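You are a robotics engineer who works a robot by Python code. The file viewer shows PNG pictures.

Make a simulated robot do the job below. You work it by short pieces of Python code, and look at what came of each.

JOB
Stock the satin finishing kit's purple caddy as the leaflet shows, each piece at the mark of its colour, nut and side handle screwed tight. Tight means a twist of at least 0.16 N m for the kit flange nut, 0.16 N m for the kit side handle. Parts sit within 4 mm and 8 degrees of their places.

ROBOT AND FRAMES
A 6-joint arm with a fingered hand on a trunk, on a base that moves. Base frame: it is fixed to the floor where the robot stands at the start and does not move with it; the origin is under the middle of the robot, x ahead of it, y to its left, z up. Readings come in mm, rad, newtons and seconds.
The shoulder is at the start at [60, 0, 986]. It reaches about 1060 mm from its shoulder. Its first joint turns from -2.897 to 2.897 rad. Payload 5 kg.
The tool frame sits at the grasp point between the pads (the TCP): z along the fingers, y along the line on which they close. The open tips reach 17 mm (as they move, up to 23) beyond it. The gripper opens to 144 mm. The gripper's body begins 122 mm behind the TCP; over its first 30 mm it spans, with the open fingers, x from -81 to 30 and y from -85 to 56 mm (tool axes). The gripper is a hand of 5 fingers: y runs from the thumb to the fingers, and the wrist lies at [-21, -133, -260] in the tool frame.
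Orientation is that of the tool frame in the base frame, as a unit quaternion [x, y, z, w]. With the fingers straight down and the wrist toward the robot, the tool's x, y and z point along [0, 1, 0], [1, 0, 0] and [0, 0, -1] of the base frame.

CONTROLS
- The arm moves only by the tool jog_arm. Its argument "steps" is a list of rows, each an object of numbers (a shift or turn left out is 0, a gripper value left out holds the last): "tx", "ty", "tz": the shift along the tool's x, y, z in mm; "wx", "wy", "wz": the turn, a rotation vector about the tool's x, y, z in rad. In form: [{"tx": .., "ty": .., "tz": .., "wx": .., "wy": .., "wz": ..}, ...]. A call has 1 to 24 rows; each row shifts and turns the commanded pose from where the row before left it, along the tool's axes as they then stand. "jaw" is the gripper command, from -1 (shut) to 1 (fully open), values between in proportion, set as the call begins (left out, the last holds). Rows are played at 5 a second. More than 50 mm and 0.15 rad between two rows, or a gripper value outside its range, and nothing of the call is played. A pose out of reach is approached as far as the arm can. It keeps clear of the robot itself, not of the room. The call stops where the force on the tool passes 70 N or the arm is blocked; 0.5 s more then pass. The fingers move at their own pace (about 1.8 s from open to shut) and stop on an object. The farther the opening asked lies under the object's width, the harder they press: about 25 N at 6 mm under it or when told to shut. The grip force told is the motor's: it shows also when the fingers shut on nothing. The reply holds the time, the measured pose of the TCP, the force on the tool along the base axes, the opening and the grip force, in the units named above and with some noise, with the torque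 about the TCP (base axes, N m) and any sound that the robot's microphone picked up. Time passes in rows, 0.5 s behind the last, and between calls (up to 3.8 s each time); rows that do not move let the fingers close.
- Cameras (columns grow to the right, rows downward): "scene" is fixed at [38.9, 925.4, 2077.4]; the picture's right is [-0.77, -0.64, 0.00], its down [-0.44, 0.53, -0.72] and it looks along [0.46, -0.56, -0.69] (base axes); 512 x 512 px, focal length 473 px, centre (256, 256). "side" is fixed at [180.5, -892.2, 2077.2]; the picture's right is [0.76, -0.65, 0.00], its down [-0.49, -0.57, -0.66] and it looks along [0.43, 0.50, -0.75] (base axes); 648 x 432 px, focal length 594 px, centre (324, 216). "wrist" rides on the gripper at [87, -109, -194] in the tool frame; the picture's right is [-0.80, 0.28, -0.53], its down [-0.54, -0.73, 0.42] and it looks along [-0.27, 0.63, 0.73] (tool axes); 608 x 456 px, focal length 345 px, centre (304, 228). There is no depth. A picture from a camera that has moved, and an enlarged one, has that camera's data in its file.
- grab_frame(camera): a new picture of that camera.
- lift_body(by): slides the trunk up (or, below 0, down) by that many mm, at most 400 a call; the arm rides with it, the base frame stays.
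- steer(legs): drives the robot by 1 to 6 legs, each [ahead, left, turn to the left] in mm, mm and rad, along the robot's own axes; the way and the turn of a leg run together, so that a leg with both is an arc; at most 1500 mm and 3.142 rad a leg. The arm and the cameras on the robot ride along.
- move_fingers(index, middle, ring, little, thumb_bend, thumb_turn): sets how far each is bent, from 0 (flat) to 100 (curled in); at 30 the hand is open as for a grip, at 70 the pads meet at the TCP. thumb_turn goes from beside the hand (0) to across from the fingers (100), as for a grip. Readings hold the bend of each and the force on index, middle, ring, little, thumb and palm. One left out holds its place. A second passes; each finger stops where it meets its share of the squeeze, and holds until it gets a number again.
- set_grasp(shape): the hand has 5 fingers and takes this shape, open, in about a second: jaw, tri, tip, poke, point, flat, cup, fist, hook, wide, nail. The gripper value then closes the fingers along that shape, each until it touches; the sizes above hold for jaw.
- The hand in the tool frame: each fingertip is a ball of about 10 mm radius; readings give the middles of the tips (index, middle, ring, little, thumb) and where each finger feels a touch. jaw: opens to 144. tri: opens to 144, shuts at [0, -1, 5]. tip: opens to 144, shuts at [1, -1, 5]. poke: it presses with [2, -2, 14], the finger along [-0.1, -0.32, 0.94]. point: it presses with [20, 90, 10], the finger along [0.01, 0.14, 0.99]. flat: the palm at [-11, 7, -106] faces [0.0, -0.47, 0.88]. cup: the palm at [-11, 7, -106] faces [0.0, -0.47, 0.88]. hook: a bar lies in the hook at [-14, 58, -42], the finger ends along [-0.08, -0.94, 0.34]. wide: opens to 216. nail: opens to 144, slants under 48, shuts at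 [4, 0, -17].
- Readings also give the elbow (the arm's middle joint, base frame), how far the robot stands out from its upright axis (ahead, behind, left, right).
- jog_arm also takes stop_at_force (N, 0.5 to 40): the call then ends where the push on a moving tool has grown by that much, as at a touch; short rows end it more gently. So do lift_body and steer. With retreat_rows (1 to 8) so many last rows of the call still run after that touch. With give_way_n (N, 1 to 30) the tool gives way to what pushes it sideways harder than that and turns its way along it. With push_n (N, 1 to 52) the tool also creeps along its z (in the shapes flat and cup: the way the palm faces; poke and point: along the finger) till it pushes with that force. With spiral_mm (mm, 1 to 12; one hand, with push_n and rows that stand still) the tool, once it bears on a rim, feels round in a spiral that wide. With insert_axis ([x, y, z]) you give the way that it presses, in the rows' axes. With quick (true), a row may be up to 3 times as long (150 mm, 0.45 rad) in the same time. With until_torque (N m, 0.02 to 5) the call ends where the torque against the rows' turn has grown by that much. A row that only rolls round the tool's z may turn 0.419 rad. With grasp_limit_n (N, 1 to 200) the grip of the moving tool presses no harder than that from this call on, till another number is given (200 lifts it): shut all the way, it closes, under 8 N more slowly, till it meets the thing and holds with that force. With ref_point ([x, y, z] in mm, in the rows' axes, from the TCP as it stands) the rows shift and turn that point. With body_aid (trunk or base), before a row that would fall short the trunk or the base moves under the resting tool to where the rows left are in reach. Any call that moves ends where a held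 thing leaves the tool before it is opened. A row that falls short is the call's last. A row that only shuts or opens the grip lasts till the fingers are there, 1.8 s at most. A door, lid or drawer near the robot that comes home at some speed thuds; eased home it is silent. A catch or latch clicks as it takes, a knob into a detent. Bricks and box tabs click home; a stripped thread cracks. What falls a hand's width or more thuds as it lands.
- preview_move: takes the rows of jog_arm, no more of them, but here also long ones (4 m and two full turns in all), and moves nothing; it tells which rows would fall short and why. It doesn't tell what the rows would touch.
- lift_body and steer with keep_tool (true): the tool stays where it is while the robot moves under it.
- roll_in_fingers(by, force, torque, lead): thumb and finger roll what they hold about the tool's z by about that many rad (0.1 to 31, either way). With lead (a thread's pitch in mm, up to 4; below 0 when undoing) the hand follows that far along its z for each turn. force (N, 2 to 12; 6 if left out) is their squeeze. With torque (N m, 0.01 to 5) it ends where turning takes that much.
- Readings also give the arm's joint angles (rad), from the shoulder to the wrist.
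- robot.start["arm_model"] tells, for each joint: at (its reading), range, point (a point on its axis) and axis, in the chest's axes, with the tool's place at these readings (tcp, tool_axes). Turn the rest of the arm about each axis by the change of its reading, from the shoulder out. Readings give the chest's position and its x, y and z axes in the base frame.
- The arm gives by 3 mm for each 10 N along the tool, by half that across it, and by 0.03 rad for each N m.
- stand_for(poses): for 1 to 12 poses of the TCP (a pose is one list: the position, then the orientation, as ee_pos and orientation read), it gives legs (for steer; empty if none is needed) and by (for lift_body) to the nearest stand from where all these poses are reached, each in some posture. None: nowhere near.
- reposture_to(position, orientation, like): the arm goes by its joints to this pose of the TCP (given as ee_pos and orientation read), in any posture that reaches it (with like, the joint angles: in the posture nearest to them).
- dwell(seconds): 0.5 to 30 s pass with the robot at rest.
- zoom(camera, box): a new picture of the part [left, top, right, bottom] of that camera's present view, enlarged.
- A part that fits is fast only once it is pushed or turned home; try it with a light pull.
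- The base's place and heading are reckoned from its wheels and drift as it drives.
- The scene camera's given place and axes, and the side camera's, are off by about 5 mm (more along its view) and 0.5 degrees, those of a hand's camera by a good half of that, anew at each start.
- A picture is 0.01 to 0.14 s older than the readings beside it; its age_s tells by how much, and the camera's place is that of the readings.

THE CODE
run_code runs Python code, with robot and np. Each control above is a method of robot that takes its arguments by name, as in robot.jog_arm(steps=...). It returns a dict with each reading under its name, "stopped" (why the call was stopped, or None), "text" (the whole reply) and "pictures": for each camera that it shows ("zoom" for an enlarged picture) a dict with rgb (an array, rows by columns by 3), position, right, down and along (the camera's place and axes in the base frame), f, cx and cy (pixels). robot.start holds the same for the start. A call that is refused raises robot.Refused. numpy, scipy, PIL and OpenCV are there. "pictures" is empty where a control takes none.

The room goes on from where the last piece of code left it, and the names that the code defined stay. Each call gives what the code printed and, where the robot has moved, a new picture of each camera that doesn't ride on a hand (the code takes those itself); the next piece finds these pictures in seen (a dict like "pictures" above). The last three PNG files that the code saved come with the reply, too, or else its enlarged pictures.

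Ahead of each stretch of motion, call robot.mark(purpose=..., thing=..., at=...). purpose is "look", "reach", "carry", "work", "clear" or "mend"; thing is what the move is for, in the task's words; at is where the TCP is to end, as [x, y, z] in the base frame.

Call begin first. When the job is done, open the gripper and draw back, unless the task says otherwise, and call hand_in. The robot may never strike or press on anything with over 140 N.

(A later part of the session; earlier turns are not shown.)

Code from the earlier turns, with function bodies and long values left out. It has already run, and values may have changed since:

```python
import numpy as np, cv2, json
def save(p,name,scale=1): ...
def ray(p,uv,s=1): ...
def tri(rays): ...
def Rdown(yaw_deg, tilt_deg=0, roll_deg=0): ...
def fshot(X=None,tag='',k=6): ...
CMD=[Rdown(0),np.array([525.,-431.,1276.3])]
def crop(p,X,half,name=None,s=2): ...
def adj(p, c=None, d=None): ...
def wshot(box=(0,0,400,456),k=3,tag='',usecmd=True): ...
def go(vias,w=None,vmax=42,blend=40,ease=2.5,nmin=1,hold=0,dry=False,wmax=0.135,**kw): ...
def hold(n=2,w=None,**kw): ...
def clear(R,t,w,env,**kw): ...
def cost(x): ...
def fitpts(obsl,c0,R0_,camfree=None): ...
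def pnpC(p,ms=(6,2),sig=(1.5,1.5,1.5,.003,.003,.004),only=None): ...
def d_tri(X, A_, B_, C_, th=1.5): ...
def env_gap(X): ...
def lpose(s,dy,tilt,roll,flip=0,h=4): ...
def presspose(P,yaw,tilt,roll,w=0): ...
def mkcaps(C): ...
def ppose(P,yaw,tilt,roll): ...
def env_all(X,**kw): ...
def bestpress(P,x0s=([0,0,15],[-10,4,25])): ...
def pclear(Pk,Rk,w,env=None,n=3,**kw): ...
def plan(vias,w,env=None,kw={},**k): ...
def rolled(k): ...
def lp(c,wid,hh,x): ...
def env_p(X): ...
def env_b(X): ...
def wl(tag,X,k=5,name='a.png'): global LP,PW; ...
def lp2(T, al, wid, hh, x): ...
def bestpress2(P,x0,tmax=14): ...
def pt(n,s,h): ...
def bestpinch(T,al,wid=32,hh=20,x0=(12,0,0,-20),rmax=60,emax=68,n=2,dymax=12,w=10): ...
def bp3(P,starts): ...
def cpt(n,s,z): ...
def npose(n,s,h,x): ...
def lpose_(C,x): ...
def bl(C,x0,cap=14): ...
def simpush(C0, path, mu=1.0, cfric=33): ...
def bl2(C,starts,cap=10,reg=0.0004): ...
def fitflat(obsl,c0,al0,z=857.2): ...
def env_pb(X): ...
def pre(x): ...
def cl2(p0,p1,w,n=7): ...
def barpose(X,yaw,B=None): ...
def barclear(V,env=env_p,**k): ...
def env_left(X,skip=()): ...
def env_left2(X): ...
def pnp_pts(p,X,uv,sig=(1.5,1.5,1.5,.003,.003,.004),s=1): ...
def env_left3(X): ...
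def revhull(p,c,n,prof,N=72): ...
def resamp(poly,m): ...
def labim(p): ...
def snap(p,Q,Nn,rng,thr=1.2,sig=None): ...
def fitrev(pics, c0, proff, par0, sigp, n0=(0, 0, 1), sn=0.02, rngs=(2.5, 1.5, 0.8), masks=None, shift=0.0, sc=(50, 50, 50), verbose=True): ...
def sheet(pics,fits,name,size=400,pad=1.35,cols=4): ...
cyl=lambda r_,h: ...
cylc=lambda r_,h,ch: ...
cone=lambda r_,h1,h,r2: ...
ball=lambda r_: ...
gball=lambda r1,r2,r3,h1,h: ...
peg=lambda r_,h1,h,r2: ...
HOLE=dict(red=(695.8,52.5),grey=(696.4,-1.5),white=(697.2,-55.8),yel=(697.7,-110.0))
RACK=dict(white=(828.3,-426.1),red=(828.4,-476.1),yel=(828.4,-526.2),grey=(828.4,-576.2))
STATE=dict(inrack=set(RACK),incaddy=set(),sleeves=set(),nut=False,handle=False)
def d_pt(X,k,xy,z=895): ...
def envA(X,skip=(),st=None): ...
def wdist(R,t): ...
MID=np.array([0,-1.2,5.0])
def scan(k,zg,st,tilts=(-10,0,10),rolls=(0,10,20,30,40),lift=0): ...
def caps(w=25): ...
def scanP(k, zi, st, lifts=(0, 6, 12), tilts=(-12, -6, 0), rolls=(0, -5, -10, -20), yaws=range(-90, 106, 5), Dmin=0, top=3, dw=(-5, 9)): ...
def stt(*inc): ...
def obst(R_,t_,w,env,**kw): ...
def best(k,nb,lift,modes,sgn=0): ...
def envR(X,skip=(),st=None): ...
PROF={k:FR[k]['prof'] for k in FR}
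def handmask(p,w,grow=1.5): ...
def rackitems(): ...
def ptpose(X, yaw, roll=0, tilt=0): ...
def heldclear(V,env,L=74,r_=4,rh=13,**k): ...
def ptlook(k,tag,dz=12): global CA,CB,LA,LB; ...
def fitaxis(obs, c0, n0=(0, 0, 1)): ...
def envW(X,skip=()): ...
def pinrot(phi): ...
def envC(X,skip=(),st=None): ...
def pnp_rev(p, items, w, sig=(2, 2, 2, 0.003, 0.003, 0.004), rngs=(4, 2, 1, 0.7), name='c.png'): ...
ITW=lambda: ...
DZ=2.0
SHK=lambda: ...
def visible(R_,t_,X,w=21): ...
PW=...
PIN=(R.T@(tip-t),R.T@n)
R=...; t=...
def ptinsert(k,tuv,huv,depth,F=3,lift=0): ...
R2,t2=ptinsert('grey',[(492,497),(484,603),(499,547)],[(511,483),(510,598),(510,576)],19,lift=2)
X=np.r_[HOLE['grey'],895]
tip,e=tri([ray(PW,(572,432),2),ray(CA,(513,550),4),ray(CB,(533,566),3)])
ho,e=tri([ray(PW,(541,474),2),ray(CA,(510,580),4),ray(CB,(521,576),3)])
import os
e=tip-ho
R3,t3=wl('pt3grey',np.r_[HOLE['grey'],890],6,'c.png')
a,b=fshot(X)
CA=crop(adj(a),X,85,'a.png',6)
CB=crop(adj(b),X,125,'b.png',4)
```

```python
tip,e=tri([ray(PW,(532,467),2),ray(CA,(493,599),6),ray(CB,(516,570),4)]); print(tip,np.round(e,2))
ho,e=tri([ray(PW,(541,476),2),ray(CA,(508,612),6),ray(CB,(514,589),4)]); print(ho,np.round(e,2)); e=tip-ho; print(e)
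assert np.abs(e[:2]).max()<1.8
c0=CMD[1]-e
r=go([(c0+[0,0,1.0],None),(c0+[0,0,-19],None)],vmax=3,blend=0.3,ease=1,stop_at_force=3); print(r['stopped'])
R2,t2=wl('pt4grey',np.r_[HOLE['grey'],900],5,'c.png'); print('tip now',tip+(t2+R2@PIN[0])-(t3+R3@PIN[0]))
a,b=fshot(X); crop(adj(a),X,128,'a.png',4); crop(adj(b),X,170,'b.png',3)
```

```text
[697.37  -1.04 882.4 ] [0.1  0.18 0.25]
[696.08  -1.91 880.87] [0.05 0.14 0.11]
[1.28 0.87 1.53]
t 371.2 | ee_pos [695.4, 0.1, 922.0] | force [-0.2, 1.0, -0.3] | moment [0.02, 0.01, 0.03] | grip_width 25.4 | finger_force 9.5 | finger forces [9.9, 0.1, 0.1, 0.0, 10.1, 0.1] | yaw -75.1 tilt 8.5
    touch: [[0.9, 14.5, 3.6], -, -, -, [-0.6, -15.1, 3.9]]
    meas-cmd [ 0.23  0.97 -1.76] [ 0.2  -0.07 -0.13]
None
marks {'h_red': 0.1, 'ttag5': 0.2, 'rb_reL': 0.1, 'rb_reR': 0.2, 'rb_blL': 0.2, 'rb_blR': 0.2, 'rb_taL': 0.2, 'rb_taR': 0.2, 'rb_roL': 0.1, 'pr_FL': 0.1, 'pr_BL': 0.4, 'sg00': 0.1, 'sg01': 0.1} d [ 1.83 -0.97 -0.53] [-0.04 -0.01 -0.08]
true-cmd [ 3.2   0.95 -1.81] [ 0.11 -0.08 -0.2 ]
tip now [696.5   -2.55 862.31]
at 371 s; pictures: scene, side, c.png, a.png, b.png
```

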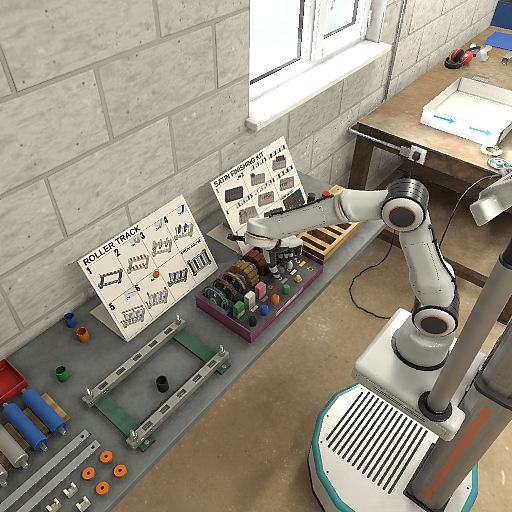

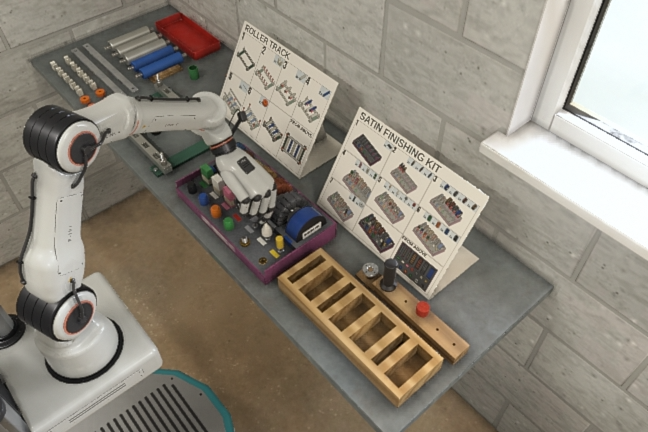

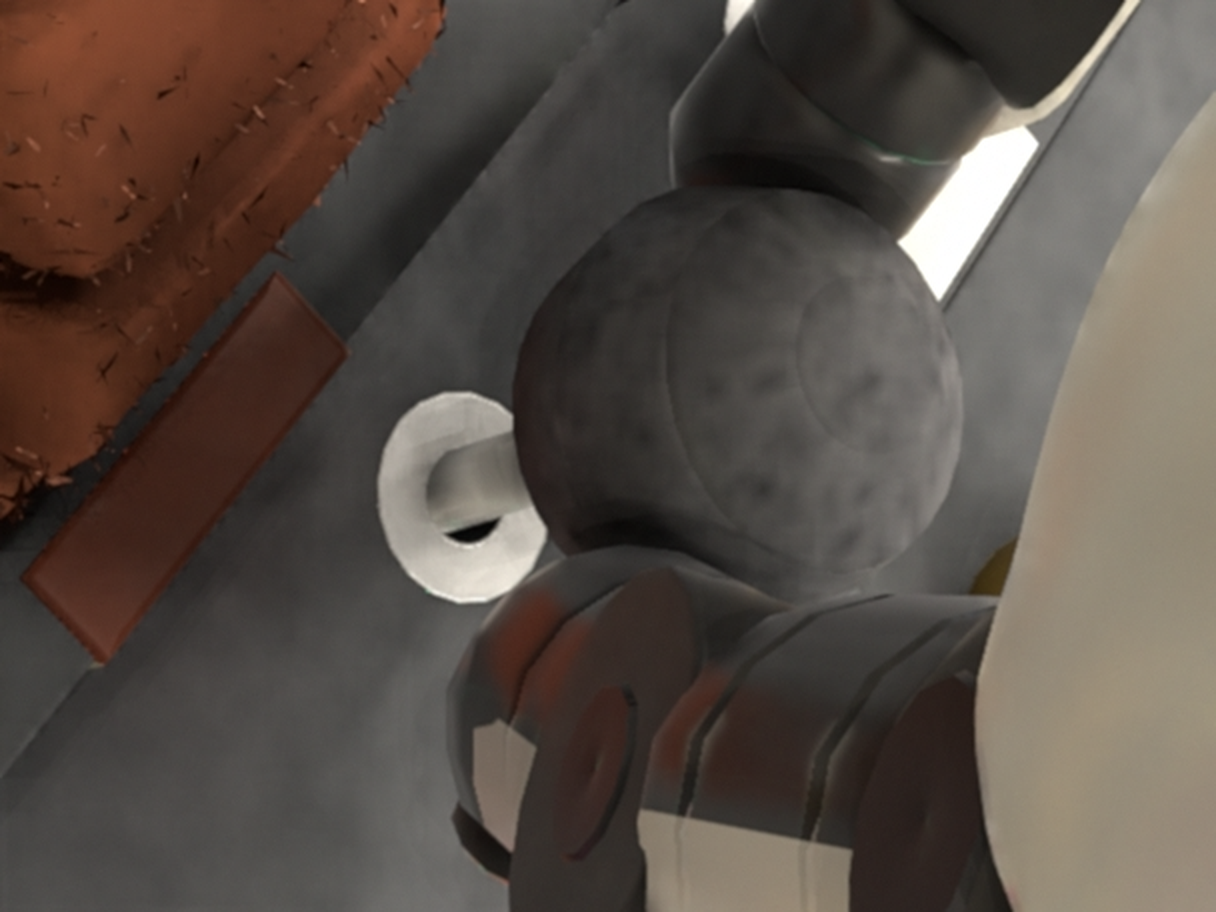

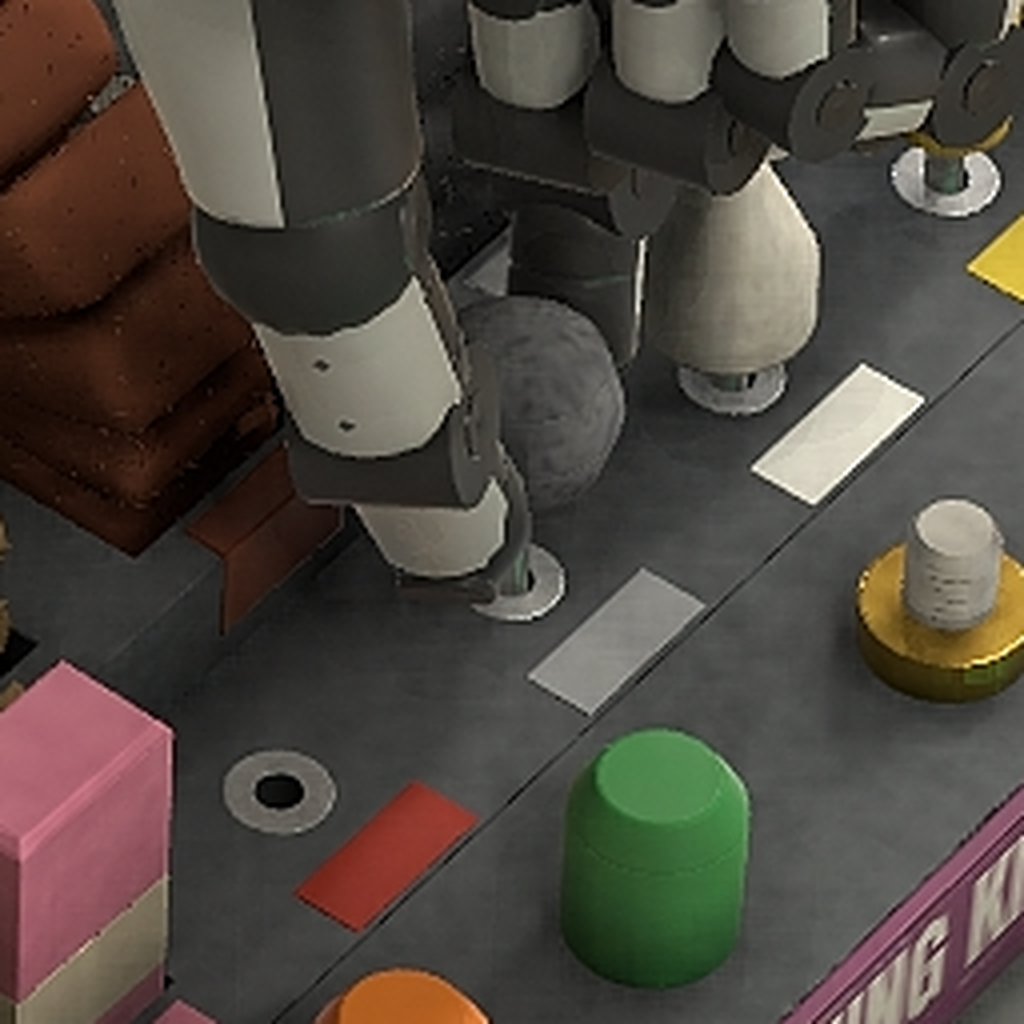

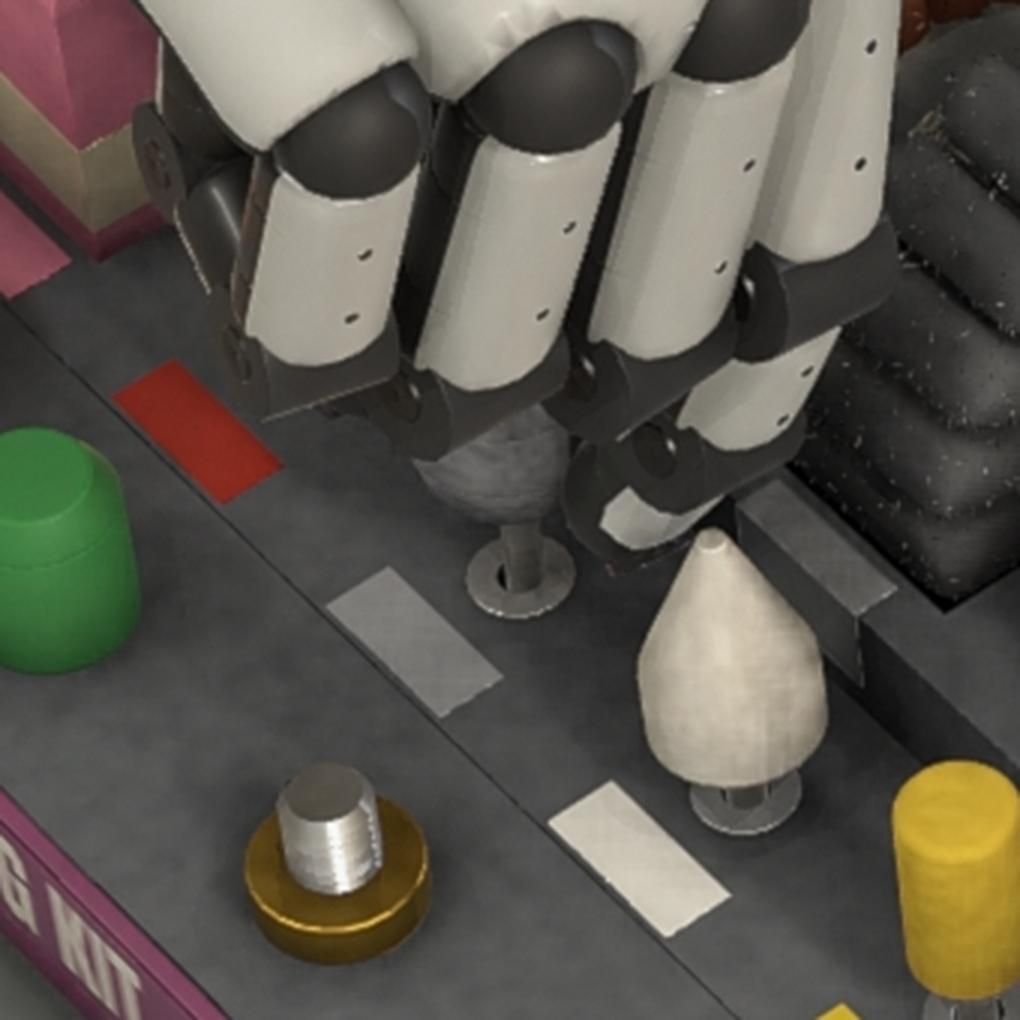

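```python
CMDold=[CMD[0].copy(),CMD[1].copy()]
for dz in(0,3,6):
    for w in(25,33,36):
        print(dz,w,clear(R2,t2-[0,0,dz],w,envC) if False else '')
```

```text
0 25 
0 33 
0 36 
3 25 
3 33 
3 36 
6 25 
6 33 
6 36
at 371 s; pictures: none, as the robot has not moved
```

```python
for dz in(0,3,6):
    print(dz,[ (w,)+tuple(np.round(x,1) if isinstance(x,float) else x for x in clear(R2,t2-[0,0,dz],w,envC)) for w in(25,33,36)])
```

```text
0 [(25, np.float64(5.7), 'pt_white', 0), (33, np.float64(3.5), 'pt_white', 0), (36, np.float64(2.9), 'pt_white', 0)]
3 [(25, np.float64(4.4), 'pt_white', 0), (33, np.float64(2.0), 'pt_white', 0), (36, np.float64(1.3), 'pt_white', 0)]
6 [(25, np.float64(3.6), 'pt_white', 0), (33, np.float64(1.1), 'pt_white', 0), (36, np.float64(0.2), 'pt_white', 0)]
at 371 s; pictures: none, as the robot has not moved
```

```python
CMD[0],CMD[1]=R2,t2
robot.mark(purpose='clear',thing='grey mounted point',at=[696,-1,965])
r=hold(2,w=35)
wl('pt5grey',np.r_[HOLE['grey'],900],5,'c.png'); a,b=fshot(X); crop(adj(a),X,128,'a.png',4); crop(adj(b),X,170,'b.png',3)
```

```text
t 372.9 | ee_pos [696.6, 0.8, 921.8] | force [-0.1, 0.0, -0.4] | moment [-0.04, -0.02, 0.02] | grip_width 34.9 | finger_force 0.1 | finger forces [0.0, 0.0, 0.1, 0.0, 0.0, 0.0] | yaw -75.1 tilt 8.4
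    mean force: [0.05, 0.04, -0.03]
marks {'h_red': 0.1, 'ttag5': 0.1, 'rb_reL': 0.1, 'rb_reR': 0.2, 'rb_blL': 0.2, 'rb_blR': 0.2, 'rb_taL': 0.2, 'rb_taR': 0.2, 'rb_roL': 0.1, 'pr_FL': 0.1, 'pr_BL': 0.4, 'sg00': 0.2, 'sg01': 0.1} d [ 0.99 -1.02 -0.14] [-0.03 -0.01 -0.08]
true-cmd [ 0.15  0.08 -0.71] [ 0.04 -0.06  0.  ]
at 373 s; pictures: scene, side, c.png, a.png, b.png
```

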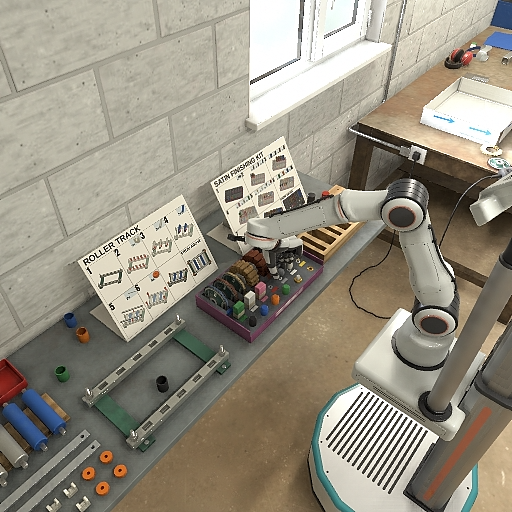

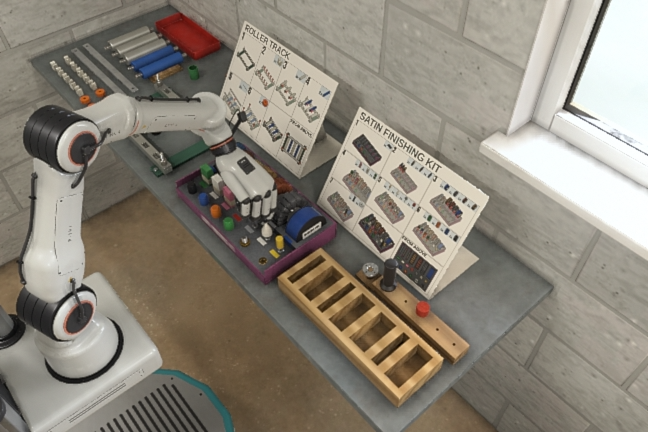

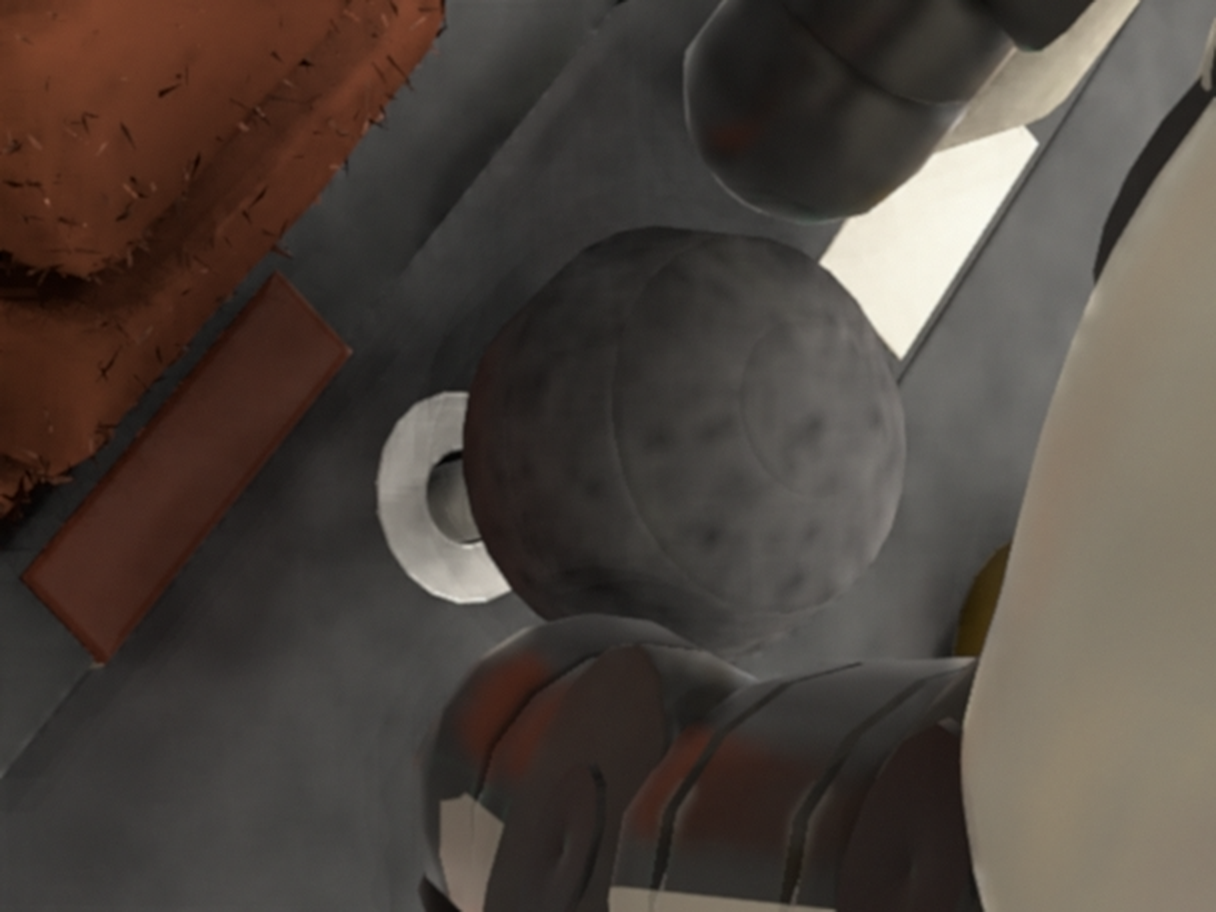

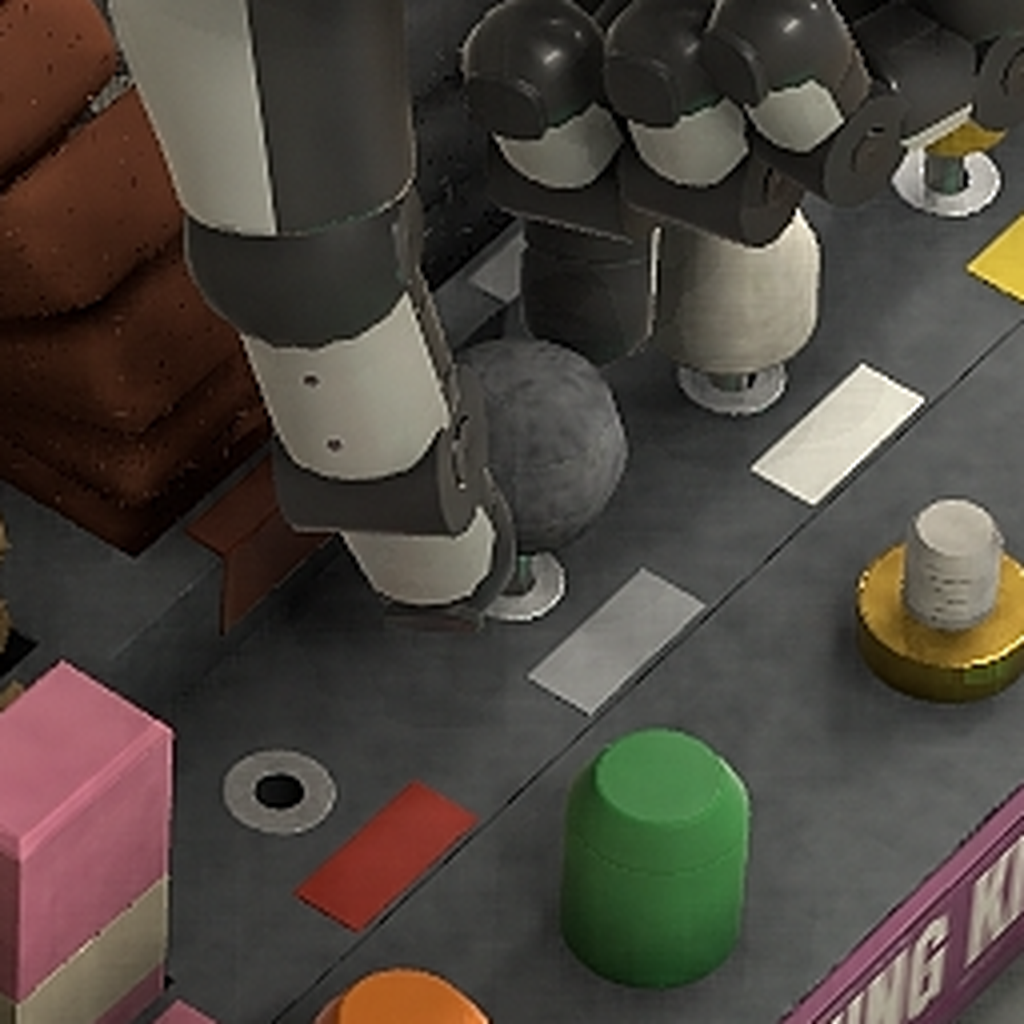

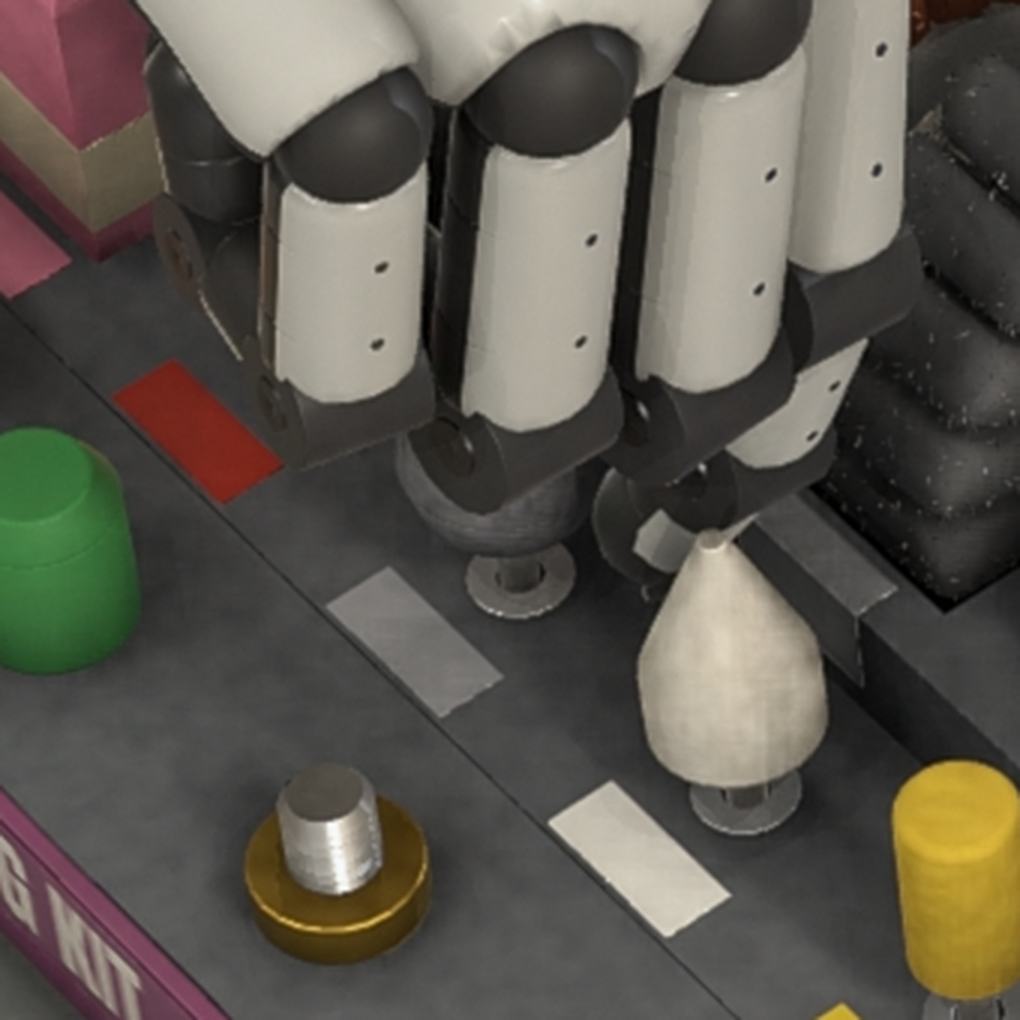

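```python
STATE['incaddy'].add('grey')
print(STATE, MID, DZ)
for yaw in range(-100,125,10):
    row=[]
    for roll in(-16,-8,0,8):
        for tilt in (0,):
            Rr=Rdown(yaw,tilt,roll); tt=np.r_[HOLE['red'],912+9]-Rr@MID
            c=clear(Rr,tt,25,envC); c2=clear(Rr,tt,34,envC); row.append('%5.1f/%5.1f %-10s'%(c[0],c2[0],c2[1]))
    print(yaw,' | '.join(row), round(wdist(Rr,tt)))
```

```text
{'inrack': {'red'}, 'incaddy': {'grey', 'yel', 'white'}, 'sleeves': set(), 'nut': False, 'handle': False} [ 0.  -1.2  5. ] 2.0
-100  -5.6/ -8.5 bar_pink   |  -5.7/ -8.6 bar_pink   |  -6.0/ -8.7 bar_pink   |  -6.4/ -9.0 bar_pink   542
-90  -6.8/ -9.5 bar_pink   |  -6.5/ -9.1 bar_pink   |  -6.4/ -8.9 bar_pink   |  -6.5/ -9.1 bar_pink   518
-80  -7.0/ -9.6 bar_pink   |  -6.4/ -9.0 bar_pink   |  -6.0/ -8.7 bar_pink   |  -5.7/ -8.6 bar_pink   493
-70  -6.5/ -9.2 bar_pink   |  -5.6/ -8.3 bar_pink   |  -4.8/ -7.6 bar_pink   |  -4.0/ -6.5 bar_pink   469
-60  -5.0/ -7.4 bar_pink   |  -3.5/ -5.4 bar_pink   |  -1.8/ -3.3 bar_pink   |   0.1/ -1.2 bar_pink   447
-50  -2.6/ -5.0 re         |  -0.7/ -3.3 re         |   0.8/ -1.8 re         |   2.3/ -0.4 re         427
-40  -5.6/ -8.7 re         |  -4.2/ -7.3 re         |  -2.9/ -6.0 re         |  -1.7/ -4.8 re         410
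-30  -8.0/-11.5 re         |  -6.9/-10.3 re         |  -5.9/ -9.3 re         |  -4.9/ -8.4 re         398
-20  -9.6/-13.3 re         |  -8.7/-12.4 re         |  -7.9/-11.6 re         |  -7.2/-10.9 re         390
-10  -5.4/ -7.4 re         |  -6.9/ -8.2 re         |  -8.1/-10.0 re         |  -8.6/-11.9 re         389
0  -3.7/ -5.5 ta         |  -1.1/ -2.4 re         |  -2.7/ -3.2 re         |  -4.5/ -5.1 re         393
10  -6.1/ -9.4 ta         |  -4.4/ -7.0 ta         |  -2.2/ -4.3 ta         |   0.1/ -1.5 ta         402
20  -6.1/ -9.8 ta         |  -6.1/-10.0 ta         |  -5.6/ -9.3 ta         |  -4.7/ -7.7 ta         417
30  -2.9/ -6.4 ta         |  -3.4/ -6.9 ta         |  -4.1/ -7.5 ta         |  -4.9/ -8.3 ta         435
40   1.1/ -2.0 ta         |   0.3/ -2.8 ta         |  -0.6/ -3.7 ta         |  -4.6/ -4.8 ta         456
50  -1.3/  0.5 bar_pink   |   1.2/  2.2 ta         |   3.1/  1.0 ta         |  -4.2/ -4.2 re         480
60  -6.8/ -6.0 bar_pink   |  -5.0/ -4.4 bar_pink   |  -3.1/ -2.6 bar_pink   |  -4.6/ -4.6 re         504
70  -9.8/-11.6 bar_pink   |  -9.1/-10.8 bar_pink   |  -8.3/ -9.0 bar_pink   |  -6.9/ -7.2 bar_pink   528
80 -10.5/-11.6 bar_pink   | -10.0/-10.9 bar_pink   |  -9.5/-10.5 bar_pink   |  -9.2/-10.4 bar_pink   552
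90 -10.0/-11.6 bar_pink   |  -9.9/-10.9 bar_pink   |  -9.7/-10.5 bar_pink   |  -9.6/-10.4 bar_pink   575
100  -8.4/-10.2 bar_pink   |  -8.7/-10.9 bar_pink   |  -8.9/-10.5 bar_pink   |  -9.2/-10.4 bar_pink   596
110  -3.1/ -4.0 bar_pink   |  -4.7/ -5.4 bar_pink   |  -6.3/ -7.2 bar_pink   |  -7.6/ -8.9 bar_pink   615
120   3.2/  1.4 bar_pink   |   1.4/  0.5 bar_pink   |  -0.5/ -0.5 bar_pink   |  -2.4/ -2.4 bar_pink   631
at 373 s; pictures: none, as the robot has not moved
```

```python
res=[]
for yaw in list(range(-66,-40,3))+list(range(-6,14,3))+list(range(36,62,3))+[115,120,125]:
    for roll in(-16,-8,0,8,16):
        for tilt in(-10,-5,0,5,10):
            Rr=Rdown(yaw,tilt,roll); tt=np.r_[HOLE['red'],912+11]-Rr@MID
            c=clear(Rr,tt,25,envC); c2=clear(Rr,tt,34,envC); res.append((round(min(c[0],c2[0]+1.5),1),yaw,roll,tilt,round(c[0],1),c[1],round(c2[0],1),c2[1],round(wdist(Rr,tt))))
res.sort(reverse=True)
for x in res[:25]: print(x)
print([x for x in res if x[3]==0][:10])
```

```text
(np.float64(6.1), -51, 16, -10, np.float64(6.1), 'bar_pink', np.float64(4.9), 're', 378)
(np.float64(5.9), -51, 16, -5, np.float64(6.3), 'bar_pink', np.float64(4.4), 're', 385)
(np.float64(5.7), 48, 0, -10, np.float64(6.7), 'bar_pink', np.float64(4.2), 'ta', 416)
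(np.float64(5.6), 125, -16, 5, np.float64(5.6), 'bar_pink', np.float64(4.2), 're', 540)
(np.float64(5.6), -48, 8, -10, np.float64(5.6), 'bar_pink', np.float64(4.3), 're', 406)
(np.float64(5.5), 125, -16, 10, np.float64(5.5), 'bar_pink', np.float64(4.2), 'bar_pink', 528)
(np.float64(5.3), -48, 16, -10, np.float64(6.5), 're', np.float64(3.8), 're', 370)
(np.float64(5.2), 51, 0, -10, np.float64(5.2), 'bar_pink', np.float64(4.5), 'bar_pink', 424)
(np.float64(5.0), -54, 16, 0, np.float64(5.2), 'bar_pink', np.float64(3.5), 'bar_pink', 399)
(np.float64(4.9), 125, -16, 0, np.float64(5.8), 'bar_pink', np.float64(3.4), 're', 551)
(np.float64(4.8), 48, -8, -10, np.float64(4.8), 'bar_pink', np.float64(4.3), 'ta', 388)
(np.float64(4.7), 125, -8, 0, np.float64(4.7), 'bar_pink', np.float64(3.5), 'bar_pink', 581)
(np.float64(4.7), 125, -8, -5, np.float64(5.3), 'bar_pink', np.float64(3.2), 're', 592)
(np.float64(4.7), -54, 16, -5, np.float64(4.7), 'bar_pink', np.float64(3.3), 'bar_pink', 392)
(np.float64(4.6), 45, -8, -10, np.float64(5.8), 'ta', np.float64(3.1), 'ta', 381)
(np.float64(4.6), -45, 8, -10, np.float64(5.7), 're', np.float64(3.1), 're', 398)
(np.float64(4.6), -48, 16, -5, np.float64(5.7), 're', np.float64(3.1), 're', 379)
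(np.float64(4.5), 125, -16, -5, np.float64(5.6), 're', np.float64(3.0), 're', 562)
(np.float64(4.5), 48, 0, -5, np.float64(5.4), 'bar_pink', np.float64(3.0), 'ta', 432)
(np.float64(4.5), 45, 0, -10, np.float64(5.7), 'ta', np.float64(3.0), 'ta', 408)
(np.float64(4.4), 125, -8, 10, np.float64(4.4), 'bar_pink', np.float64(3.4), 'bar_pink', 558)
(np.float64(4.4), 125, -8, 5, np.float64(4.4), 'bar_pink', np.float64(3.4), 'bar_pink', 569)
(np.float64(4.4), 125, -16, -10, np.float64(4.6), 'top', np.float64(2.9), 're', 574)
(np.float64(4.3), 45, -16, -10, np.float64(4.4), 'bar_pink', np.float64(2.8), 'ta', 356)
(np.float64(4.3), -45, 16, -10, np.float64(5.7), 're', np.float64(2.8), 're', 363)
[(np.float64(5.0), -54, 16, 0, np.float64(5.2), 'bar_pink', np.float64(3.5), 'bar_pink', 399), (np.float64(4.9), 125, -16, 0, np.float64(5.8), 'bar_pink', np.float64(3.4), 're', 551), (np.float64(4.7), 125, -8, 0, np.float64(4.7), 'bar_pink', np.float64(3.5), 'bar_pink', 581), (np.float64(3.8), -51, 16, 0, np.float64(4.9), 're', np.float64(2.3), 're', 393), (np.float64(3.7), -54, 8, 0, np.float64(3.7), 'bar_pink', np.float64(2.4), 'bar_pink', 435), (np.float64(3.4), -57, 16, 0, np.float64(4.0), 'bar_pink', np.float64(1.9), 'bar_pink', 404), (np.float64(2.9), 125, 0, 0, np.float64(2.9), 'bar_pink', np.float64(2.5), 'bar_pink', 610), (np.float64(2.9), 120, -16, 0, np.float64(3.3), 'bar_pink', np.float64(1.4), 'bar_pink', 539), (np.float64(2.8), 51, 0, 0, np.float64(2.8), 'bar_pink', np.float64(2.3), 'ta', 455), (np.float64(2.7), 48, -8, 0, np.float64(2.7), 'bar_pink', np.float64(1.9), 'ta', 423)]
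at 373 s; pictures: none, as the robot has not moved
```

```python
print(RACK['red'],PROF['red'])
G=np.r_[RACK['red'],912]
for yaw in(-50,-40,-30,-20,-10,0,10):
    Rr=Rdown(yaw); tt=G-Rr@MID-Rr[:,2]*DZ
    print(yaw,[clear(Rr,tt+[0,0,dz],44,envR,skip=('red',)) for dz in(0,30)],round(wdist(Rr,tt)))
for yaw in(47,49,51,53):
  for roll in(0,-4):
    Rr=Rdown(yaw,0,roll)
    print(yaw,roll,[(dz,round(clear(Rr,np.r_[HOLE['red'],912+dz]-Rr@MID,25,envC)[0],1),round(clear(Rr,np.r_[HOLE['red'],912+dz]-Rr@MID,33,envC)[0],1)) for dz in(10,13,16,20,26,34)])
```

```text
(828.4, -476.1) [(14.9, 0), (14.9, 21.7)]
-50 [(np.float64(20.0), 'prack', 3), (np.float64(42.133177302422645), 'wrack', 3)] 645
-40 [(np.float64(18.542834123415403), 'wrack', 3), (np.float64(39.9878564160096), 'wrack', 3)] 644
-30 [(np.float64(15.781694487978964), 'wrack', 3), (np.float64(38.52208831717656), 'wrack', 3)] 647
-20 [(np.float64(14.09415582224116), 'wrack', 3), (np.float64(37.640890324925515), 'wrack', 3)] 656
-10 [(np.float64(13.328936226517953), 'wrack', 3), (np.float64(37.25379989877202), 'wrack', 3)] 668
0 [(np.float64(13.360011862392046), 'wrack', 3), (np.float64(37.31004778237831), 'wrack', 3)] 684
10 [(np.float64(13.328936226517953), 'wrack', 3), (np.float64(37.25379989877202), 'wrack', 3)] 704
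47 0 [(10, np.float64(2.7), np.float64(0.2)), (13, np.float64(4.0), np.float64(1.6)), (16, np.float64(5.4), np.float64(3.0)), (20, np.float64(7.4), np.float64(4.8)), (26, np.float64(9.8), np.float64(7.3)), (34, np.float64(13.6), np.float64(11.3))]
47 -4 [(10, np.float64(3.3), np.float64(0.8)), (13, np.float64(4.6), np.float64(2.1)), (16, np.float64(5.9), np.float64(3.5)), (20, np.float64(7.2), np.float64(4.9)), (26, np.float64(9.6), np.float64(7.3)), (34, np.float64(13.5), np.float64(11.1))]
49 0 [(10, np.float64(3.6), np.float64(1.2)), (13, np.float64(4.5), np.float64(2.5)), (16, np.float64(5.7), np.float64(4.0)), (20, np.float64(6.7), np.float64(5.6)), (26, np.float64(9.2), np.float64(8.1)), (34, np.float64(13.1), np.float64(11.7))]
49 -4 [(10, np.float64(2.9), np.float64(1.8)), (13, np.float64(3.5), np.float64(3.1)), (16, np.float64(4.8), np.float64(4.3)), (20, np.float64(6.3), np.float64(5.6)), (26, np.float64(8.8), np.float64(8.1)), (34, np.float64(13.3), np.float64(11.7))]
51 0 [(10, np.float64(2.6), np.float64(2.2)), (13, np.float64(3.3), np.float64(3.5)), (16, np.float64(4.6), np.float64(4.3)), (20, np.float64(5.8), np.float64(5.0)), (26, np.float64(8.4), np.float64(7.7)), (34, np.float64(12.4), np.float64(10.7))]
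51 -4 [(10, np.float64(1.6), np.float64(2.4)), (13, np.float64(2.4), np.float64(3.1)), (16, np.float64(3.7), np.float64(3.8)), (20, np.float64(5.3), np.float64(4.5)), (26, np.float64(8.0), np.float64(7.3)), (34, np.float64(12.7), np.float64(11.0))]
53 0 [(10, np.float64(1.4), np.float64(2.0)), (13, np.float64(2.2), np.float64(2.8)), (16, np.float64(3.5), np.float64(3.1)), (20, np.float64(4.9), np.float64(3.9)), (26, np.float64(7.6), np.float64(6.8)), (34, np.float64(11.7), np.float64(9.8))]
53 -4 [(10, np.float64(0.4), np.float64(1.1)), (13, np.float64(1.2), np.float64(1.9)), (16, np.float64(2.6), np.float64(2.6)), (20, np.float64(4.4), np.float64(3.4)), (26, np.float64(7.2), np.float64(6.4)), (34, np.float64(12.1), np.float64(10.2))]
at 373 s; pictures: none, as the robot has not moved
```

```python
Rr=Rdown(-10); tg=G-Rr@MID-Rr[:,2]*DZ
p0=CMD[1].copy()
V=[(p0+[0,0,55],None),(np.array([720,-200,1015.]),Rdown(-48,0,-4)),(np.array([800,-455,1010.]),Rdown(-14)),(tg+[0,0,55],Rr),(tg+[0,0,34],Rr)]
plan(V,36,envA,blend=35); plan(V,44,envA,blend=35)
rows,Pk,Rk=go(V,dry=True,blend=35)
```

```text
clear [3, 7, 19, 35, 39, 43, 64, 79, 99, 70, 43, 27, 35, 61, 57, 35, 23] min 2.9 pt_white idx0
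clear [0, 5, 17, 34, 38, 43, 63, 79, 99, 67, 40, 25, 35, 62, 57, 37, 25] min 0.4 pt_white idx0
16 rows; every row is in reach
fingertips at the last pose, as now bent (base frame): [[854.0, -478.0, 948.0], [818.0, -485.0, 1022.0], [810.0, -507.0, 1033.0], [805.0, -522.0, 1042.0], [797.0, -469.0, 950.0]]
at 373 s; pictures: scene, side
```

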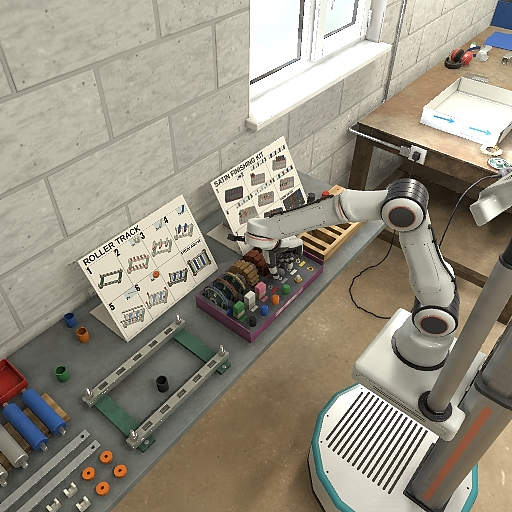

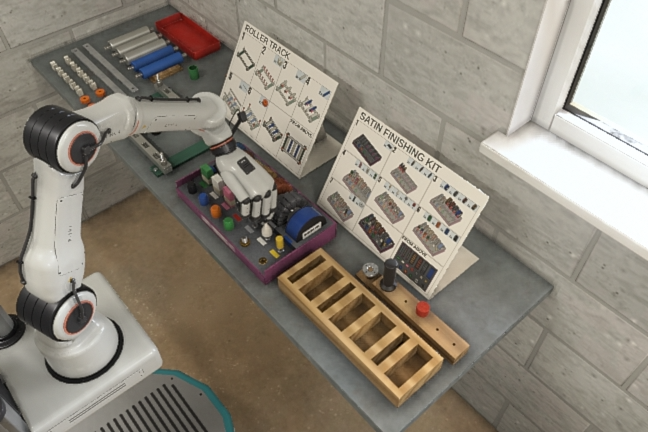

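```python
robot.mark(purpose='reach',thing='red mounted point',at=[round(x) for x in tg])
V=[(p0+[0,0,60],None),(np.array([720,-200,1020.]),Rdown(-48,0,-4)),(np.array([795,-455,1018.]),Rdown(-14)),(tg+[0,0,60],Rr),(tg+[0,0,34],Rr)]
plan(V,36,envA,blend=30)
r=go(V,blend=30)
p=wshot((0,0,400,440),3,'redhov',usecmd=False); save(p,'c.png',1)
X=np.r_[HOLE['grey'],905]; a,b=fshot(X); crop(adj(a),X,128,'a.png',4); crop(adj(b),X,170,'b.png',3)
```

```text
clear [3, 7, 20, 37, 43, 45, 60, 75, 94, 89, 62, 40, 35, 49, 73, 57, 35, 23] min 2.9 pt_white idx0
t 377.8 | ee_pos [826.2, -473.2, 959.6] | force [-0.3, -0.5, -0.9] | moment [0.03, -0.03, -0.02] | grip_width 34.6 | finger_force 0.0 | finger forces [0.0, 0.0, 0.0, 0.1, 0.1, 0.1] | yaw -10.0 tilt 0.0
    meas-cmd [-3.54  0.94  6.6 ] [0.   0.   0.01]
at 378 s; pictures: scene, side, c.png, a.png, b.png
```

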